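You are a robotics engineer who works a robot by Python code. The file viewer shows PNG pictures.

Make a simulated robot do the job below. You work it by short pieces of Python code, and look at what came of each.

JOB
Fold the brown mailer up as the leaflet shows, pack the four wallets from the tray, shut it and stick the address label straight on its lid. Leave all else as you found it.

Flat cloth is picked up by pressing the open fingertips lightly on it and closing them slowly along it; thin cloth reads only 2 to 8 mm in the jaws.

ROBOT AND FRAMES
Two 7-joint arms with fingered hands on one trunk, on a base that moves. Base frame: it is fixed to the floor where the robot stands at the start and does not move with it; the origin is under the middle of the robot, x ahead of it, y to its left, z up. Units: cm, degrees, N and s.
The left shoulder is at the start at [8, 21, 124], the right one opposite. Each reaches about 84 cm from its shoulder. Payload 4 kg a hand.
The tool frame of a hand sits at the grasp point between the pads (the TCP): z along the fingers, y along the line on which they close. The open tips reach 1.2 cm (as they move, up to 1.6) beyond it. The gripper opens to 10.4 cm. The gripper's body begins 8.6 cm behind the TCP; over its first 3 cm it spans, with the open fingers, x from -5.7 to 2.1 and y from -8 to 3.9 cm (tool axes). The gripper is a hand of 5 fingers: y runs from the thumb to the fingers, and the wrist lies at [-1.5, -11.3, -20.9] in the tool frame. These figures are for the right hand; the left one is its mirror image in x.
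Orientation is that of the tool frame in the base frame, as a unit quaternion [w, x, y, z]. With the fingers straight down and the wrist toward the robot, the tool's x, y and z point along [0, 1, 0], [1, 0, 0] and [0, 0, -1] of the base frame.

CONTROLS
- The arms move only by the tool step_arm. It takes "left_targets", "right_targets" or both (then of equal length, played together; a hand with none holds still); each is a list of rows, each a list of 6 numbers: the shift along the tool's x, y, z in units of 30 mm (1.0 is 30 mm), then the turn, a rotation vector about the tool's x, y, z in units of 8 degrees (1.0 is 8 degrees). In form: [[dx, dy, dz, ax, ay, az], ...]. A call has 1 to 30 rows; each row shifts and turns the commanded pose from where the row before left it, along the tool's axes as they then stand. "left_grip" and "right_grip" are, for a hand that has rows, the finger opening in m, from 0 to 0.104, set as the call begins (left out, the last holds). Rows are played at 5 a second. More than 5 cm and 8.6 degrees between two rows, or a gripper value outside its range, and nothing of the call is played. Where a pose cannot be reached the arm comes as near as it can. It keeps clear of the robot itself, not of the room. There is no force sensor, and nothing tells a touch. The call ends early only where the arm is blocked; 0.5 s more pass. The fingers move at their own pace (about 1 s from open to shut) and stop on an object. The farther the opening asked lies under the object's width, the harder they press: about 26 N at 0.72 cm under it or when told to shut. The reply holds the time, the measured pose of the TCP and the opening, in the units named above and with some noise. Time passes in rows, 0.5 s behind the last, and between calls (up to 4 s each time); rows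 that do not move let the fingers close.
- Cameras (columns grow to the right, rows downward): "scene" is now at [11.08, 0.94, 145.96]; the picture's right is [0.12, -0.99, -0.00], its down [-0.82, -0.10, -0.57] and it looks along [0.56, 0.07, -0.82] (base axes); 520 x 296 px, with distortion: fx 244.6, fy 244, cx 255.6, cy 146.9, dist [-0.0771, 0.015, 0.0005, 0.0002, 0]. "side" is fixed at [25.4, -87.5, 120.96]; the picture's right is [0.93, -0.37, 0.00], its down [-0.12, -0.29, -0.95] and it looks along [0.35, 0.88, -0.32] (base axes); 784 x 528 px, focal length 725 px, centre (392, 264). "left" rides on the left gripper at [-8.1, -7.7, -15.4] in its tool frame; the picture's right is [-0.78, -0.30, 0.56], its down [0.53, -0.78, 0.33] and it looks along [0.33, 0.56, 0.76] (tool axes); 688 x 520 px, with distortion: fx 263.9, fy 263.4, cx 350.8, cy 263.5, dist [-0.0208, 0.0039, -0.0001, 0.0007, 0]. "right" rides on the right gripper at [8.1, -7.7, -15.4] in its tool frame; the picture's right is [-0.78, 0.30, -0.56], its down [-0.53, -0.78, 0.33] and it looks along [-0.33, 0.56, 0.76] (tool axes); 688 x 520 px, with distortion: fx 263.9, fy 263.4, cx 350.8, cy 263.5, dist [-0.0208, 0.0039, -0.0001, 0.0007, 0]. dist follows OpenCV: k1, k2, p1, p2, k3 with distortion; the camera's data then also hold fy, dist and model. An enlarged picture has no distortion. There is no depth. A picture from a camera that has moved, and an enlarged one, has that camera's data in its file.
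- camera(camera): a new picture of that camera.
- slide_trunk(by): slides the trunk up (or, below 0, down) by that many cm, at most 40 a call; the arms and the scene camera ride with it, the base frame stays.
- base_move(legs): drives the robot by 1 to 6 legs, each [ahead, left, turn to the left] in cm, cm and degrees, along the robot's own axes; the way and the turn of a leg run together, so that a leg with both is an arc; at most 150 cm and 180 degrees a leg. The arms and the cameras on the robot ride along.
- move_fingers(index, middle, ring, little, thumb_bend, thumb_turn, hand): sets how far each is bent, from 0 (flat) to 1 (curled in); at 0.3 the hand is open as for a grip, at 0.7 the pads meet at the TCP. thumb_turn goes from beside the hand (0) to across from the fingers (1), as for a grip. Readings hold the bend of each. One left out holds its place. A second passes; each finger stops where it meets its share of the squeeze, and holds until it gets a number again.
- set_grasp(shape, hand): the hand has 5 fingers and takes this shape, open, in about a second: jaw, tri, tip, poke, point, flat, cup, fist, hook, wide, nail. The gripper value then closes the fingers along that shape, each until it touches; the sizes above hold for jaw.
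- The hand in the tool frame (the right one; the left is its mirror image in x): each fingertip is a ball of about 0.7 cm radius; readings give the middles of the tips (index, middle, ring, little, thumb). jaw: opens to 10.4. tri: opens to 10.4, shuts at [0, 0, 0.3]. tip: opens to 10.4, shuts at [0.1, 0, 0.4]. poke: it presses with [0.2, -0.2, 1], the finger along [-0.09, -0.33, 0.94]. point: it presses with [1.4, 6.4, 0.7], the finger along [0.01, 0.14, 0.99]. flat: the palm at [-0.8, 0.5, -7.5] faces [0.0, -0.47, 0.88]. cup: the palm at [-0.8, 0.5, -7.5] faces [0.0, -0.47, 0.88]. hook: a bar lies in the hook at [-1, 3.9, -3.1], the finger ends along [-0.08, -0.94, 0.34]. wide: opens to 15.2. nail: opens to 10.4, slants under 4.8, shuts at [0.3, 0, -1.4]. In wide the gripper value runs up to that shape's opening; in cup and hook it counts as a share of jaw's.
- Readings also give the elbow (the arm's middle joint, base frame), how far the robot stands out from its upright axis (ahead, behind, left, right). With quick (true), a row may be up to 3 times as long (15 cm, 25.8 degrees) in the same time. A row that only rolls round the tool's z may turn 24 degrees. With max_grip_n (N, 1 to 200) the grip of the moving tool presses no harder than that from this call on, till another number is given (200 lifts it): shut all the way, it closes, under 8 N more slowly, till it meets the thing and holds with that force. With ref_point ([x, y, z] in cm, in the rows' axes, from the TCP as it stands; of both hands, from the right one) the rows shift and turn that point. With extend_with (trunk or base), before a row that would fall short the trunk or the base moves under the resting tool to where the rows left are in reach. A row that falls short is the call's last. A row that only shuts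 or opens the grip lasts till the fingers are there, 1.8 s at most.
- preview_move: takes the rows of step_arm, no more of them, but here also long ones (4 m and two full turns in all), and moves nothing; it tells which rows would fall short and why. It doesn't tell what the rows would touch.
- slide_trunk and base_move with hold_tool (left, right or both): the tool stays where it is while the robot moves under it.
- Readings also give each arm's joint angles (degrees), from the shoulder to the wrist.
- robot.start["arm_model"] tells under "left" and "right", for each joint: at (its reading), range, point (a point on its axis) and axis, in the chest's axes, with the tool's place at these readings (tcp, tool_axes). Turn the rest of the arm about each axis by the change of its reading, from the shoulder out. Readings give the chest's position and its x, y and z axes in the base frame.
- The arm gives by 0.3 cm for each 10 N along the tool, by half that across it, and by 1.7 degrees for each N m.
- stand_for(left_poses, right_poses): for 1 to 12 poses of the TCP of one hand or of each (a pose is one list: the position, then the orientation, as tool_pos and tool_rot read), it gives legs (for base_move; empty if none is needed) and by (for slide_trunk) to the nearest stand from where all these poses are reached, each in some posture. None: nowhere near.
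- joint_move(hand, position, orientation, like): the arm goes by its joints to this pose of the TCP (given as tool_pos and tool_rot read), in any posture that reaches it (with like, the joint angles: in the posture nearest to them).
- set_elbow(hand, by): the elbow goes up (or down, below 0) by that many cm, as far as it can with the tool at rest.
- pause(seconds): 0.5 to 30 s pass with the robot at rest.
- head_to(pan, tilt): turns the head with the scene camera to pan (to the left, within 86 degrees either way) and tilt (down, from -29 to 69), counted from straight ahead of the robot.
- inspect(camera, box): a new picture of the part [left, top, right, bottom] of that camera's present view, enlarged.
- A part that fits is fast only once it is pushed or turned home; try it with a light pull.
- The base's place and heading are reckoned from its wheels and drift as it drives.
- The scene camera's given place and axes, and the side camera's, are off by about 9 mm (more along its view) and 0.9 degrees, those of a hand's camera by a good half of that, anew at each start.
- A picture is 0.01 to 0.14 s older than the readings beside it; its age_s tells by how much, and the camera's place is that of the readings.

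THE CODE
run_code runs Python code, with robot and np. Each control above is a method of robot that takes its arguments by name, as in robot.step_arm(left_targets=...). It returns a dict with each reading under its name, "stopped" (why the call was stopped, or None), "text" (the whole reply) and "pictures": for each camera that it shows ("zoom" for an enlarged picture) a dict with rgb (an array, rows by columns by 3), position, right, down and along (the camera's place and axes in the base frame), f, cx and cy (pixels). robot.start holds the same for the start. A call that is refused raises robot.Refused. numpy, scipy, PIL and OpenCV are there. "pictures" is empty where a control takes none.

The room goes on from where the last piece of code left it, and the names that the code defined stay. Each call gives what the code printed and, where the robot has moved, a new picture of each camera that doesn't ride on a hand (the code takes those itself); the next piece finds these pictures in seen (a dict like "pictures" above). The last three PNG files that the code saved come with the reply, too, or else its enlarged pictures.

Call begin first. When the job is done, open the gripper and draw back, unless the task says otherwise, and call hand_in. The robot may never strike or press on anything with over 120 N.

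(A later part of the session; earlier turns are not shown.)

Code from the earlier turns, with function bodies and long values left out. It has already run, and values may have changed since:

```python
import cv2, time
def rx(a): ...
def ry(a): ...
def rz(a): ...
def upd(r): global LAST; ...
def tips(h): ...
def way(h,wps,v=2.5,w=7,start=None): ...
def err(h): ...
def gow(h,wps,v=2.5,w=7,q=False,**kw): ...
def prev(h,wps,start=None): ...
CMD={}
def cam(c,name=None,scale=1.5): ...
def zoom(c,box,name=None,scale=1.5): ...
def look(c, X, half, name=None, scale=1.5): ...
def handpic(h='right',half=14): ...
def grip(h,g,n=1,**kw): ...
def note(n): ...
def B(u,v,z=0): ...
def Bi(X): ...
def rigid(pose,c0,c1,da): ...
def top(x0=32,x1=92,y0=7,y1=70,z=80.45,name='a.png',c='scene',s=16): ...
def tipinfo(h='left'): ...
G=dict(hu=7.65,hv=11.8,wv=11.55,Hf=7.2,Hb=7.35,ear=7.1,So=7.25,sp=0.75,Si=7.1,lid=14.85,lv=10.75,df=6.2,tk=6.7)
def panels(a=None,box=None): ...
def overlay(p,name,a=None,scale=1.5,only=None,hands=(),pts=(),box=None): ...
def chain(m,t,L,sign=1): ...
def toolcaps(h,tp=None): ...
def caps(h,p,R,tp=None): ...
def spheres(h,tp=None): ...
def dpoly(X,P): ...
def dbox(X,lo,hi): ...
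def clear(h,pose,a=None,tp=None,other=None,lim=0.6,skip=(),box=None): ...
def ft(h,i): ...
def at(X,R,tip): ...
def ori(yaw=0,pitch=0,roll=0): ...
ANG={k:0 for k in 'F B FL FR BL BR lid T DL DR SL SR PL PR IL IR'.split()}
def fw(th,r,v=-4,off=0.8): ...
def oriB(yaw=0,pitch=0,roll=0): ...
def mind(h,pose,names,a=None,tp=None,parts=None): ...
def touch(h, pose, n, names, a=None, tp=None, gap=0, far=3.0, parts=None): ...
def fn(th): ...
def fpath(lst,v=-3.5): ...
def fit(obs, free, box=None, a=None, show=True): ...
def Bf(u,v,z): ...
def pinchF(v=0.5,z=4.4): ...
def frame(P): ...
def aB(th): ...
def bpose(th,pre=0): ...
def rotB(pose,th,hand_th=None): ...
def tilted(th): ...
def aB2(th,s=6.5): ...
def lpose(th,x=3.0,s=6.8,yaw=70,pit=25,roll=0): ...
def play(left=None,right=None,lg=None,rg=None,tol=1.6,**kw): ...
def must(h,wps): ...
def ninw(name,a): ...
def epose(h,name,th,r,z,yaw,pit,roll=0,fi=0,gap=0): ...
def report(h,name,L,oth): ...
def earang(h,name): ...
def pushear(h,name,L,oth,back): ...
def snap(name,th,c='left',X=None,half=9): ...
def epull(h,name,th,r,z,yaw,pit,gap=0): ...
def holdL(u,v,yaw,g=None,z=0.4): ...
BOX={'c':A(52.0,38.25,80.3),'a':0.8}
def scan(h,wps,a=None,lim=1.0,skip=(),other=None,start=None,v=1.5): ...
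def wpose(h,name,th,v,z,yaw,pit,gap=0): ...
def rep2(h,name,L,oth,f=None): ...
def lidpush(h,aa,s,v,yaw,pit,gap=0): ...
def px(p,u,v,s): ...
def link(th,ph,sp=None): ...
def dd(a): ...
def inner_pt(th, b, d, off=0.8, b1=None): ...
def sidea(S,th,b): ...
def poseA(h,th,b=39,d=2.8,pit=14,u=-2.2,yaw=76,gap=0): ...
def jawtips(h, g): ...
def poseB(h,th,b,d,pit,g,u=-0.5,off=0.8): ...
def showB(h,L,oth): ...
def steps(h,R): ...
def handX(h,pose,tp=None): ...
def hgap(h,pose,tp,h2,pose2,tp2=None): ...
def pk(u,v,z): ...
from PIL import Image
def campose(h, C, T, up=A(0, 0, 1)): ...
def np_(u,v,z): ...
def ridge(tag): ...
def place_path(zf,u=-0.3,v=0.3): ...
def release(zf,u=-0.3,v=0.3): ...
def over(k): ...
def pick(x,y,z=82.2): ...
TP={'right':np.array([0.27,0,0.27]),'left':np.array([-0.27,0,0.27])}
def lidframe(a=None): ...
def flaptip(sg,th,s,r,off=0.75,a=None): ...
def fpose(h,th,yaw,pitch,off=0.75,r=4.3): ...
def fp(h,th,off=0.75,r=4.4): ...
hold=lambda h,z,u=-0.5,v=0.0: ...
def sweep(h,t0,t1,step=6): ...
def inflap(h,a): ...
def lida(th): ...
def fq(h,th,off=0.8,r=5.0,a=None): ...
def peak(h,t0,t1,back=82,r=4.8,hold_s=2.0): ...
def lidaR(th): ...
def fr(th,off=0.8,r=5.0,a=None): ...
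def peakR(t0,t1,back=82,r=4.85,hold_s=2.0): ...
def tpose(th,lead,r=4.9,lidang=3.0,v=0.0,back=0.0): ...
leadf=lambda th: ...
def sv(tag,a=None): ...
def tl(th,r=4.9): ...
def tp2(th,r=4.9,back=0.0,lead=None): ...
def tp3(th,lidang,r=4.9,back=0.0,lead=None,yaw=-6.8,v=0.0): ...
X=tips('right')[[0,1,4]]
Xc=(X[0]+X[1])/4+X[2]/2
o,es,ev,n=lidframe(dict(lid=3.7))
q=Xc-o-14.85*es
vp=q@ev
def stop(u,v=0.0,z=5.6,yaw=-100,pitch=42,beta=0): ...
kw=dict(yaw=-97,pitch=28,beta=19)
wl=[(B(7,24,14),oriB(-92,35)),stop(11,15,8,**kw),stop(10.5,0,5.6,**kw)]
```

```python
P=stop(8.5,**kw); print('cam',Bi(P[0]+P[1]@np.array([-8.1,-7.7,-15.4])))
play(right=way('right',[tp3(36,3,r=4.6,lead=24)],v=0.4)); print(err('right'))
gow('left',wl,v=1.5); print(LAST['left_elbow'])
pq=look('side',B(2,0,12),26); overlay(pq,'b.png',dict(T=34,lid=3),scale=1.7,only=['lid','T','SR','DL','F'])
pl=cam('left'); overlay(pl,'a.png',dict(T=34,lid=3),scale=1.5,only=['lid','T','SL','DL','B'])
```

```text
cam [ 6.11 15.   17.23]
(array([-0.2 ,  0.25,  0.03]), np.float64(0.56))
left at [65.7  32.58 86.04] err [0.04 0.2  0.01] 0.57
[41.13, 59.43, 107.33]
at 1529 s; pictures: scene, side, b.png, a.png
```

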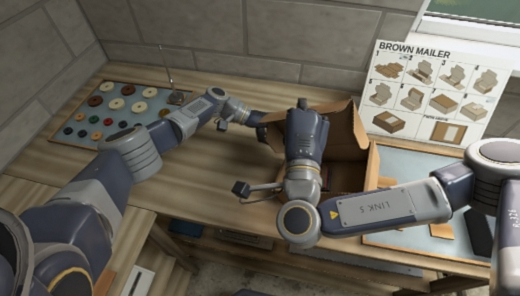

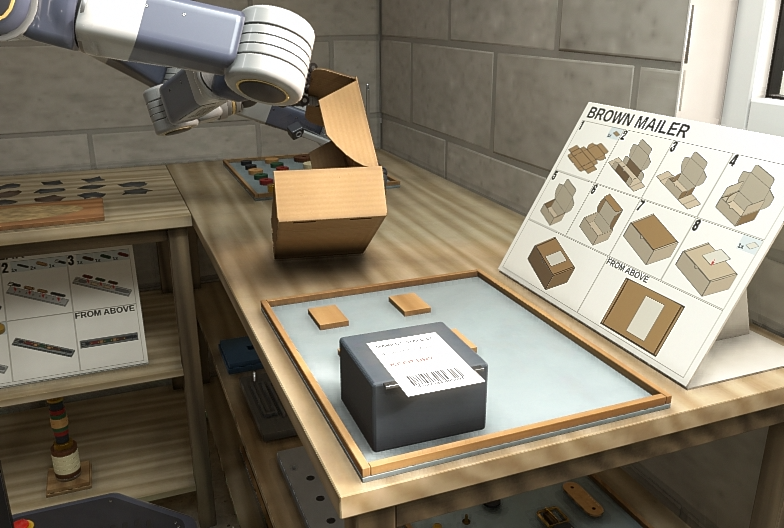

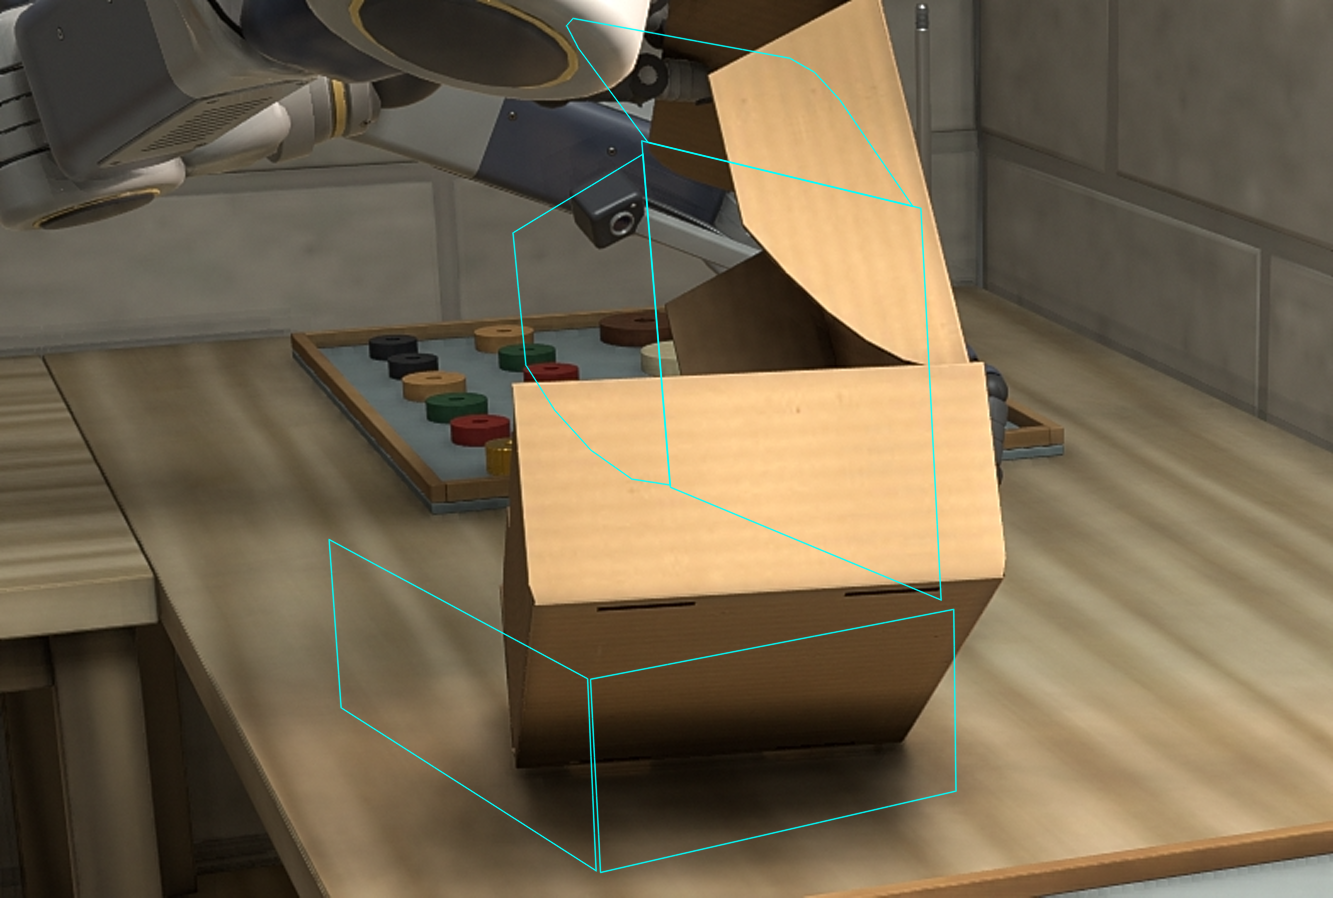

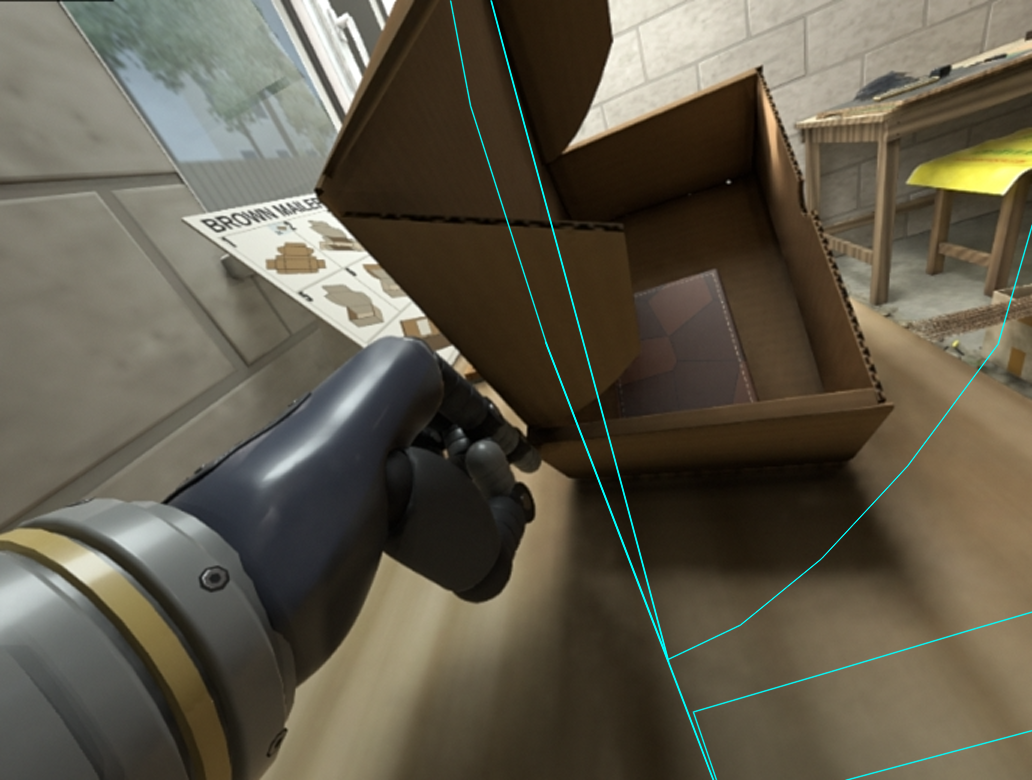

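```python
obs=[(pq,'SR',1,514,384,1.7),(pq,'SR',2,984,363,1.7),(pq,'SR',0,533,603,1.7),(pq,'SR',3,1004,577,1.7),(pq,'SL',3,517,767,1.7),(pq,'SL',0,903,741,1.7),(pq,'DR',5,710,74,1.7),(pq,'DR',4,742,225,1.7),
(pl,'SL',2,892,406,1.5),(pl,'SL',3,847,461,1.5),(pl,'SL',0,575,477,1.5),(pl,'SR',1,761,67,1.5),(pl,'DL',5,623,228,1.5),(pl,'lid',2,318,190,1.5)]
b0=dict(BOX); b0['c']=BOX['c']+[2,-10,5]; b0['r']=-25
bx,aa=fit(obs,['x','y','z','a','p','r','lid'],box=b0,a=dict(T=34,lid=5))
pn=panels(aa,bx)
for k in ('base','SL','SR','lid','T'): print(k,pn[k].round(1).tolist())
print(tips('left')[0],tips('right')[[0,1,4]],err('left'),err('right'),LAST['right_grip_width'])
overlay(pq,'b.png',aa,scale=1.7,box=bx,only=['lid','T','SR','DL','F','base'])
look('scene',B(0,-6,10),24,'a.png',2.4); cam('right','c.png',1.5)
```

```text
fit {'c': array([56.03, 18.26, 86.47]), 'a': np.float64(-9.040713087407024), 'r': np.float64(-31.548530716042706), 'p': np.float64(-0.25322226535202613)} {'lid': np.float64(8.1)} res [0.15 0.4  0.09 0.28 0.06 0.32 0.15 0.23 0.11 0.19 0.14 0.17 0.15 0.07]
base [[46.9, 9.5, 92.7], [62.0, 7.1, 92.8], [65.2, 27.0, 80.4], [50.1, 29.4, 80.3]]
SL [[65.1, 27.0, 80.4], [65.7, 30.7, 86.6], [50.7, 33.1, 86.5], [50.1, 29.4, 80.3]]
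SR [[46.9, 9.5, 92.7], [47.5, 13.3, 98.9], [62.5, 10.9, 98.9], [61.9, 7.1, 92.8]]
lid [[62.8, 11.8, 98.5], [62.0, 19.7, 111.0], [64.9, 37.8, 99.8], [65.7, 29.9, 87.2]]
T [[62.1, 20.2, 110.7], [59.1, 22.6, 113.9], [58.4, 23.7, 114.4], [58.3, 24.9, 114.1], [60.6, 39.2, 105.2], [61.1, 40.0, 104.2], [61.9, 39.8, 103.2], [64.8, 37.4, 100.0]]
[65.74 31.32 86.09] [[ 59.15  31.52 106.66]
 [ 59.5   29.8  107.41]
 [ 58.76  30.24 106.1 ]] (array([0.04, 0.2 , 0.01]), np.float64(0.57)) (array([-0.19, -0.05,  0.45]), np.float64(0.58)) 0.0
at 1529 s; pictures: b.png, a.png, c.png
```

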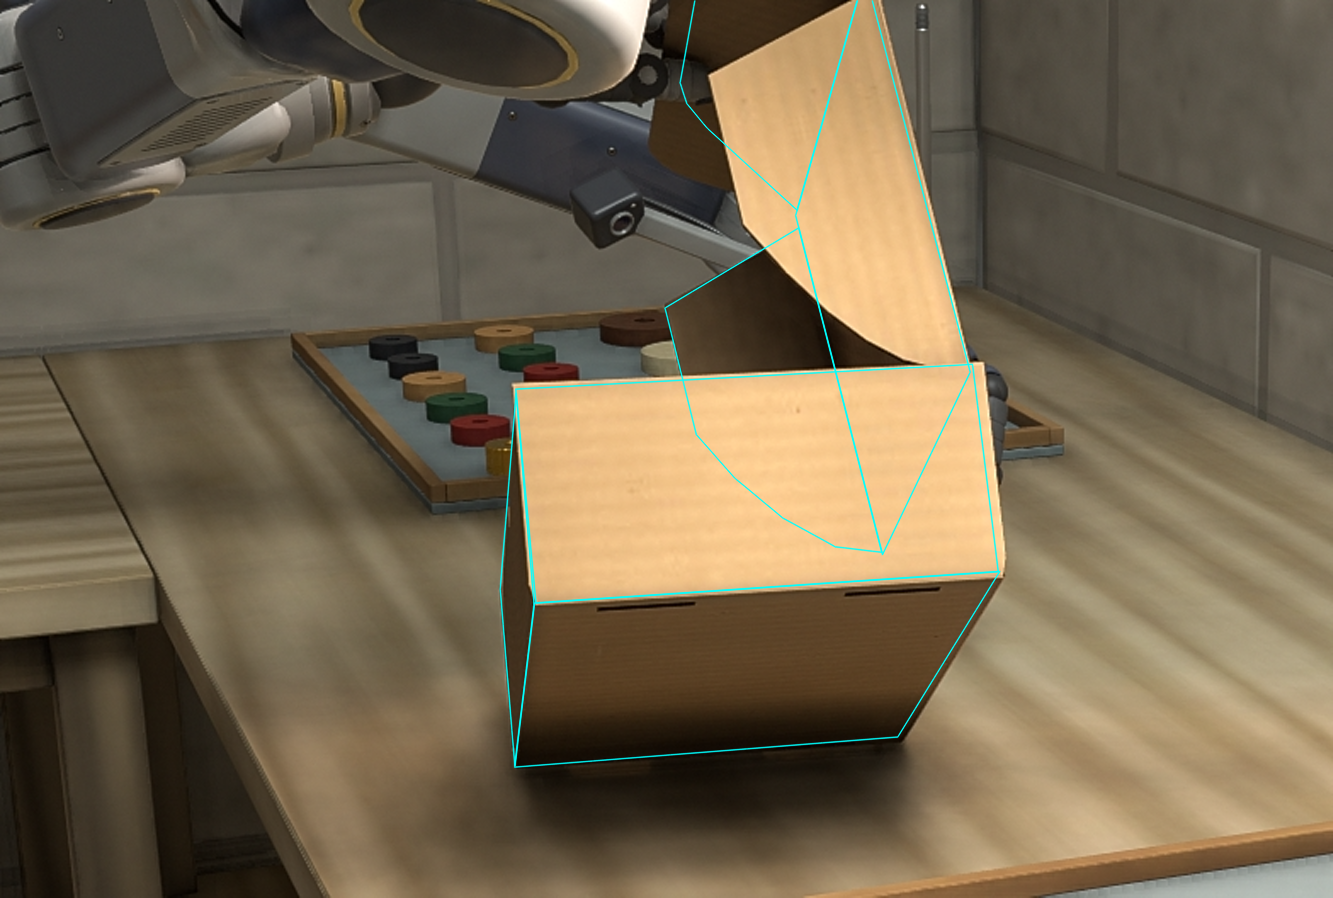

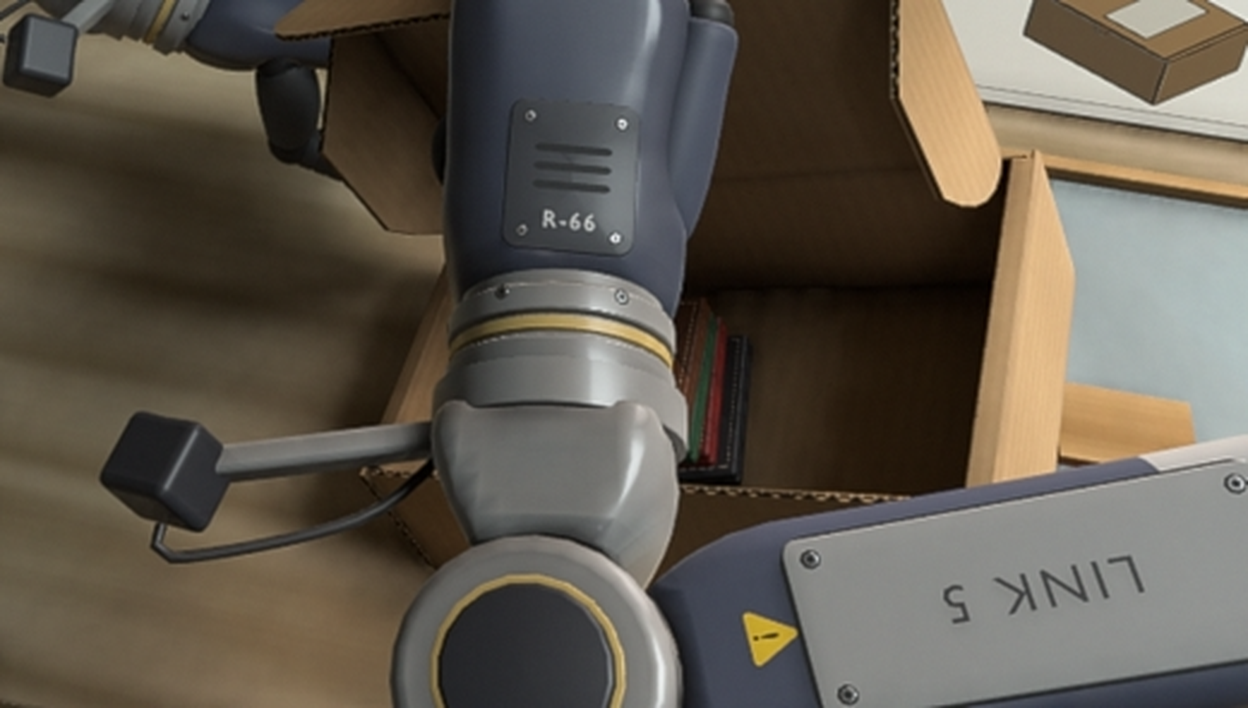

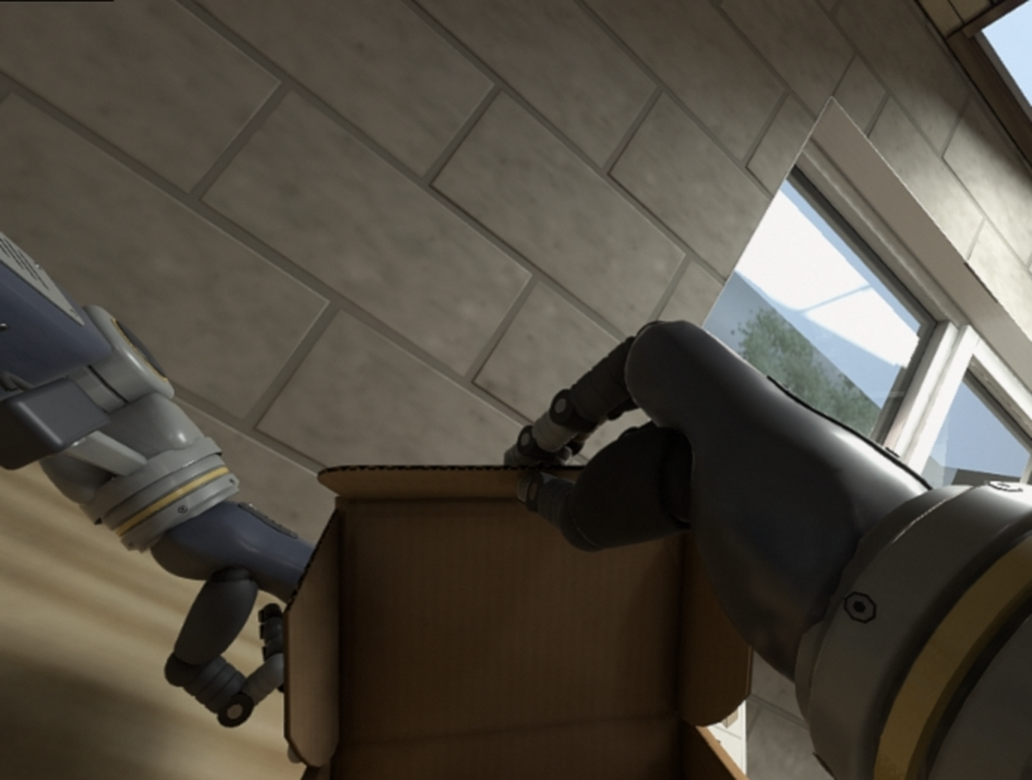

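```python
def rv(tag):
    a=look('side',np.array([57,24,93.]),26); b=cam('left')
    im=np.hstack([cv2.resize(a['rgb'],(772,520)),b['rgb']]); print(tag,err('right'),err('left'),np.array(LAST['right_fingertips'])[[0,1,4]].round(2).tolist()); return im,a,b
P=CMD['right']; P0r=P
play(right=way('right',[(P[0]+[0,0,1.0],P[1])],v=0.25)); i1=rv('1')
play(right=way('right',[(P[0]+[0,0,1.8],P[1])],v=0.25)); i2=rv('2')
Image.fromarray(np.vstack([i1[0],i2[0]])).save('a.png')
```

```text
1 (array([-0.13, -0.03,  0.16]), np.float64(0.31)) (array([-0.02,  0.06,  0.15]), np.float64(0.25)) [[0.82, -0.01, 0.3], [-0.77, 0.61, 0.26], [-0.17, -0.89, 0.12]]
2 (array([-0.2 ,  0.26,  0.12]), np.float64(0.26)) (array([-0.02,  0.09,  0.14]), np.float64(0.25)) [[0.79, 0.11, 0.43], [-0.98, 0.64, 0.38], [-0.24, -0.88, 0.18]]
at 1532 s; pictures: scene, side, a.png
```

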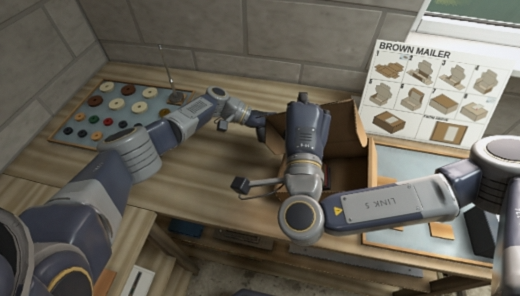

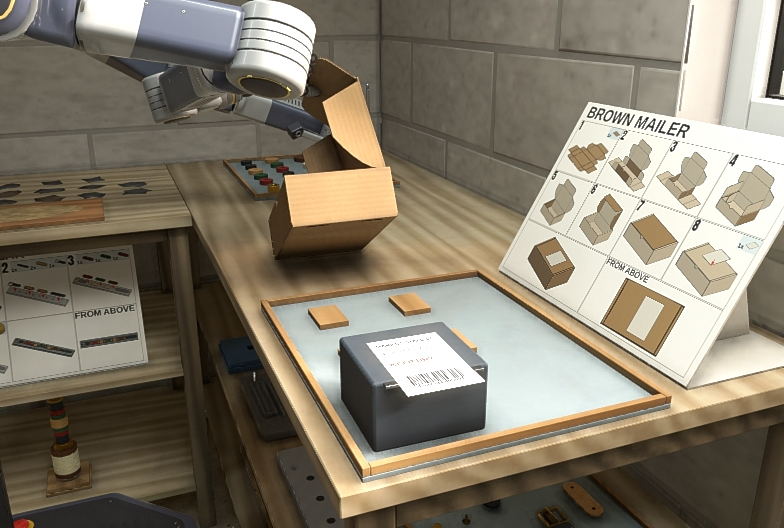

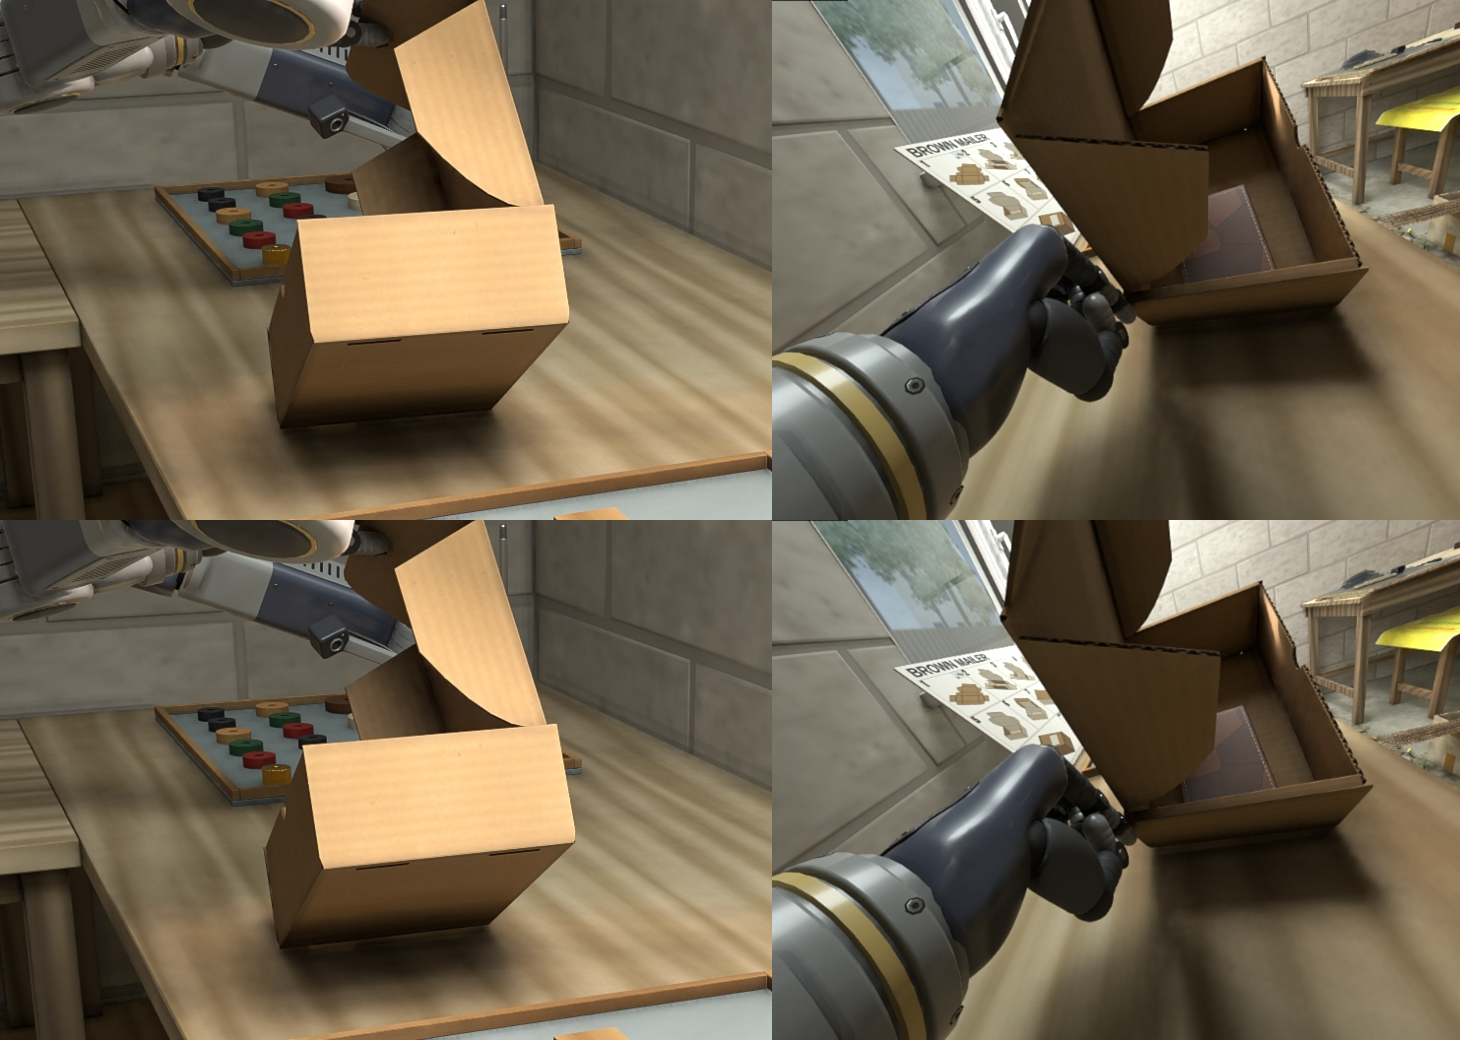

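```python
P=CMD['left']; P0l=P; ims=[]
for d in ([-0.3,1.8,0],[-0.7,3.8,0]):
    play(left=way('left',[(P[0]+d,P[1])],v=0.25)); ims.append(rv(str(d))[0])
Image.fromarray(np.vstack(ims)).save('a.png')
```

```text
[-0.3, 1.8, 0] (array([-0.19,  0.29,  0.11]), np.float64(0.34)) (array([0.02, 0.34, 0.17]), np.float64(0.25)) [[0.91, 0.16, 0.28], [-0.87, 0.59, 0.38], [-0.12, -0.82, 0.16]]
[-0.7, 3.8, 0] (array([-0.19,  0.28,  0.09]), np.float64(0.41)) (array([0.  , 0.13, 0.13]), np.float64(0.25)) [[0.76, 0.23, 0.38], [-0.93, 0.62, 0.38], [-0.06, -0.91, 0.17]]
at 1537 s; pictures: scene, side, a.png
```

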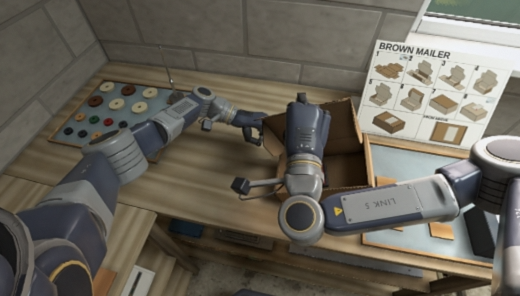

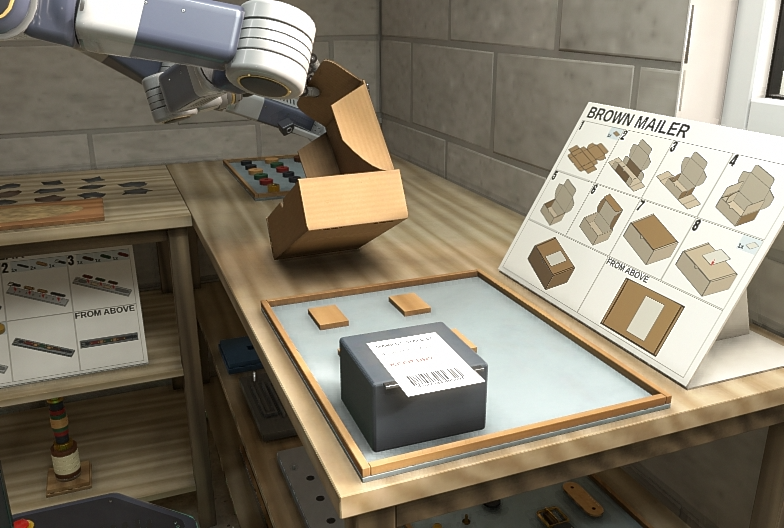

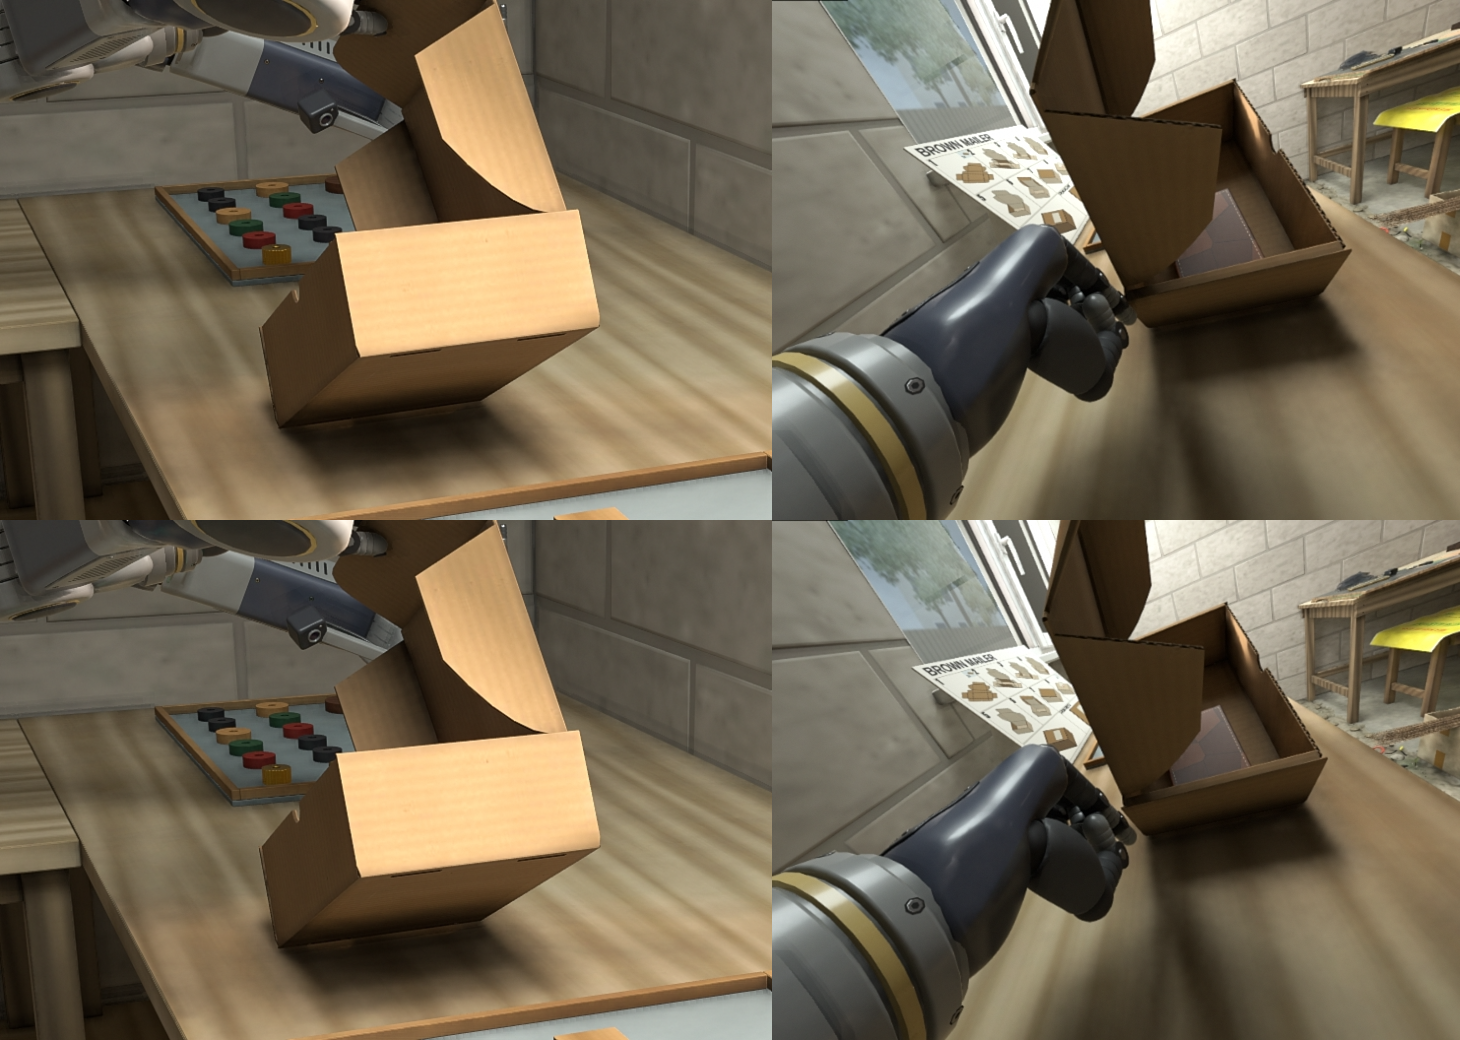

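```python
def turn_about(P,X,Q): return (X+Q@(P[0]-X),Q@P[1])
P=CMD['right']; Xp=P[0]+P[1]@np.array([0,-0.25,0.3]); Pr1=P
print(rx(10)@np.array([0,1,0.]))
ims=[]
for d in (7,15):
    w=[turn_about(Pr1,Xp,rx(d))]; must('right',w)
    play(right=way('right',w,w=1.5)); ims.append(rv(str(d))[0])
Image.fromarray(np.vstack(ims)).save('a.png')
```

```text
[0.   0.98 0.17]
7 (array([-0.13,  0.02,  0.13]), np.float64(0.59)) (array([-0.2 ,  0.12,  0.23]), np.float64(0.25)) [[0.76, 0.23, 0.38], [-0.9, 0.43, 0.3], [0.02, -0.86, 0.2]]
15 (array([-0.08,  0.12,  0.1 ]), np.float64(1.11)) (array([-0.12,  0.3 ,  0.26]), np.float64(0.21)) [[0.74, 0.15, 0.27], [-0.9, 0.43, 0.3], [-0.12, -0.98, 0.16]]
at 1540 s; pictures: scene, side, a.png
```

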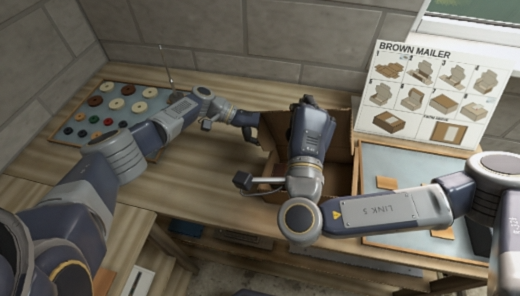

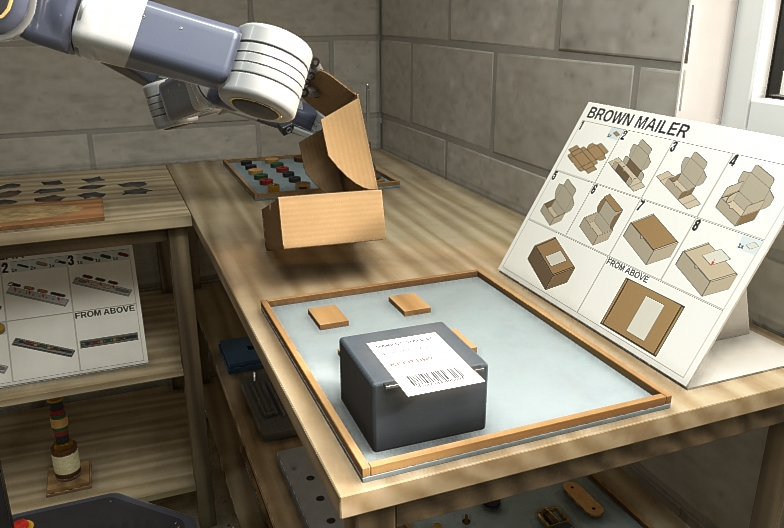

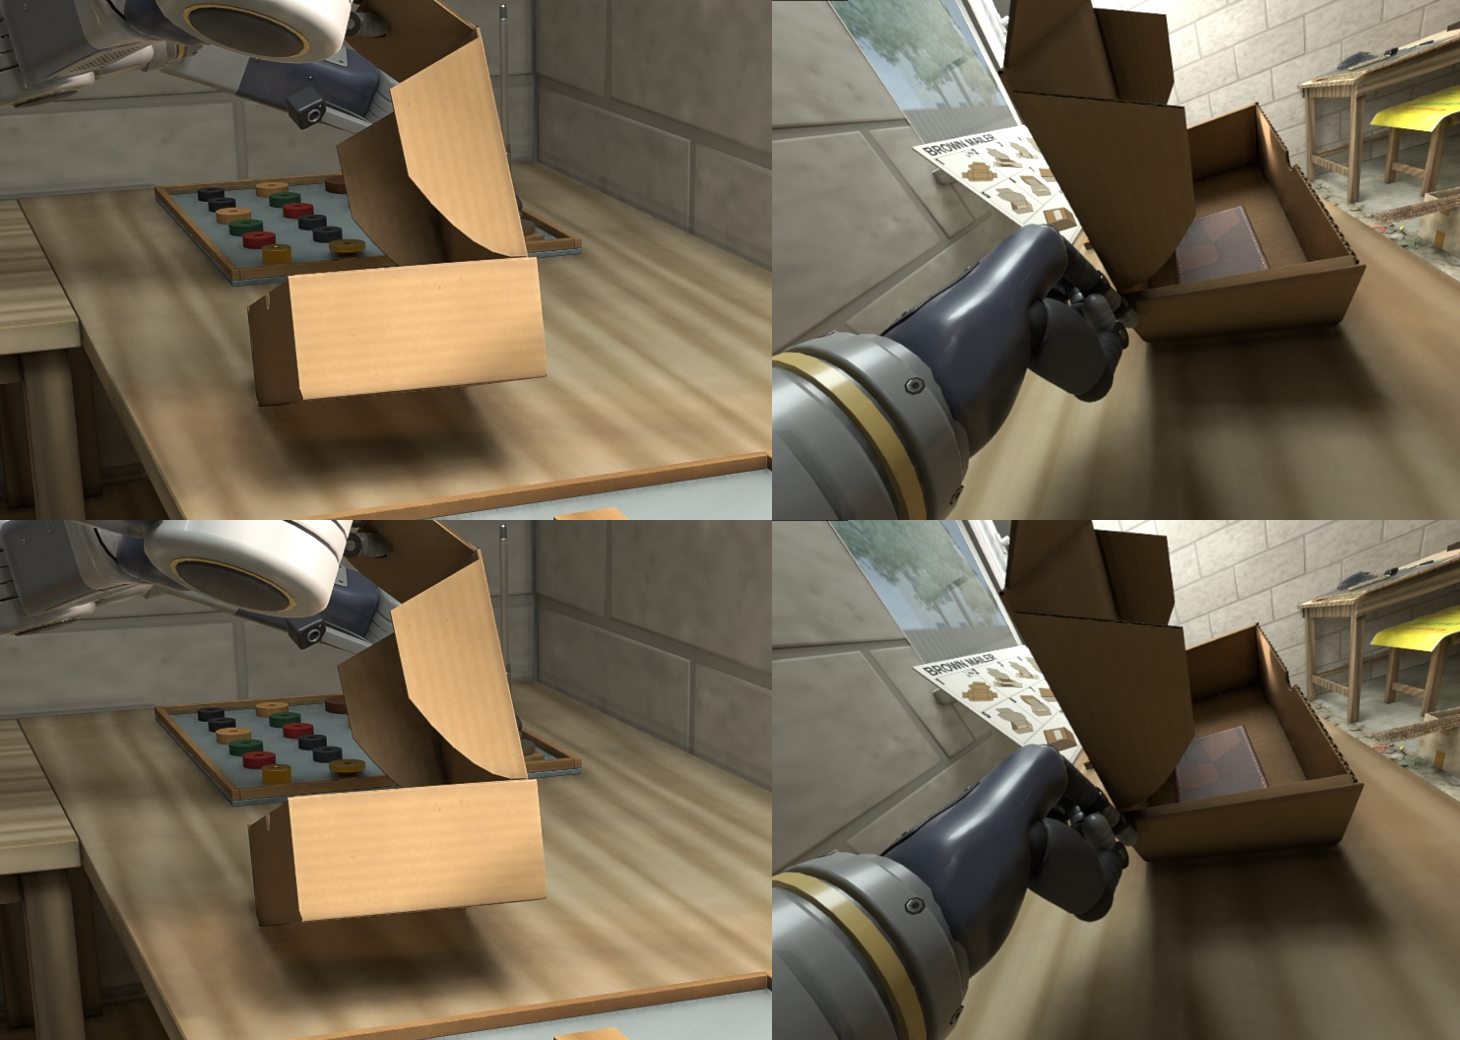

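```python
P=CMD['left']; ims=[]
for d in ([-0.4,2.2,0],[-0.8,4.4,0]):
    play(left=way('left',[(P[0]+d,P[1])],v=0.2)); ims.append(rv(str(d))[0])
Image.fromarray(np.vstack(ims)).save('a.png')
```

```text
[-0.4, 2.2, 0] (array([-0.12,  0.2 ,  0.03]), np.float64(0.27)) (array([-0.16,  0.11,  0.23]), np.float64(0.21)) [[0.79, 0.06, 0.4], [-0.9, 0.43, 0.3], [0.03, -0.95, 0.18]]
[-0.8, 4.4, 0] (array([-0.12,  0.22,  0.  ]), np.float64(0.27)) (array([-0.38,  0.12,  0.37]), np.float64(0.21)) [[0.75, 0.28, 0.39], [-0.89, 0.43, 0.25], [0.16, -0.92, 0.25]]
at 1546 s; pictures: scene, side, a.png
```

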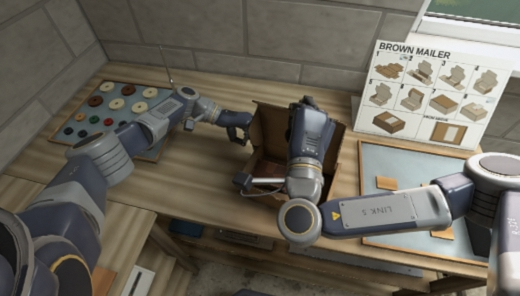

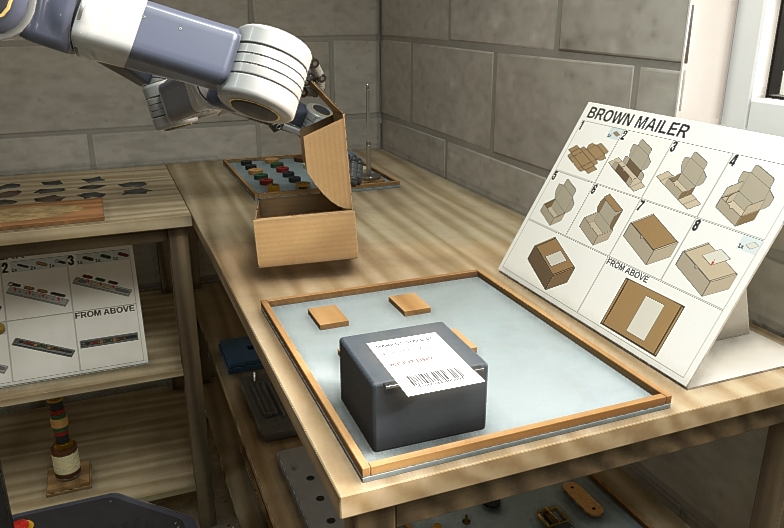

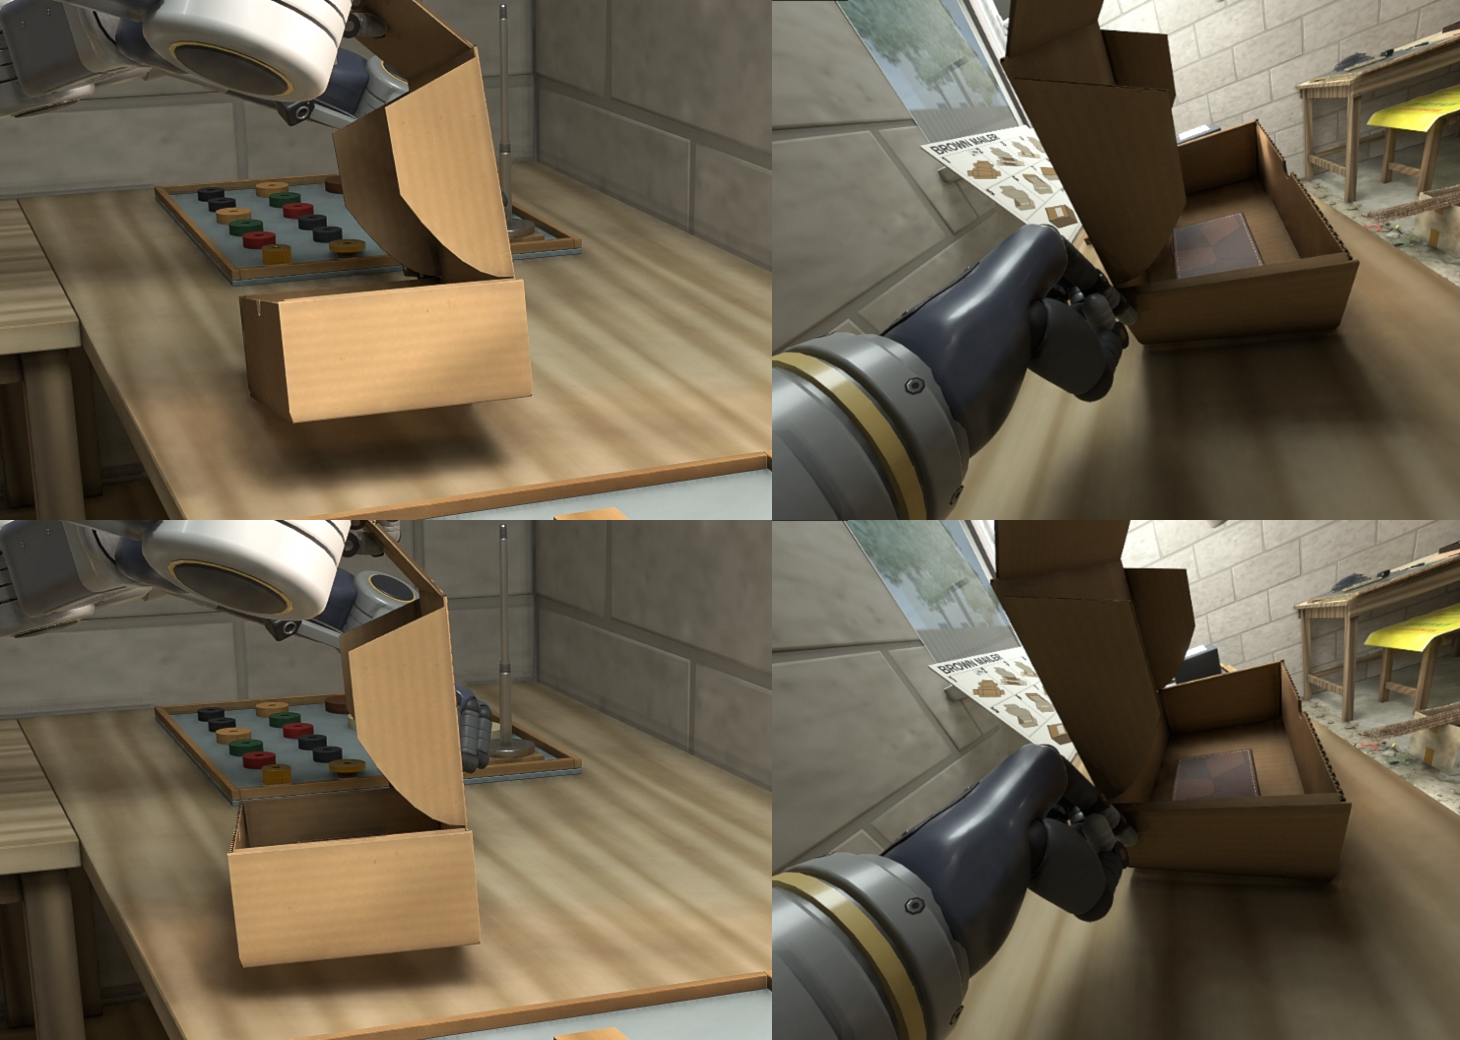

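```python
pq=look('side',np.array([56,27,92.]),24,'b.png',1.7); pl=cam('left','a.png',2)
```

```text
at 1546 s; pictures: b.png, a.png
```

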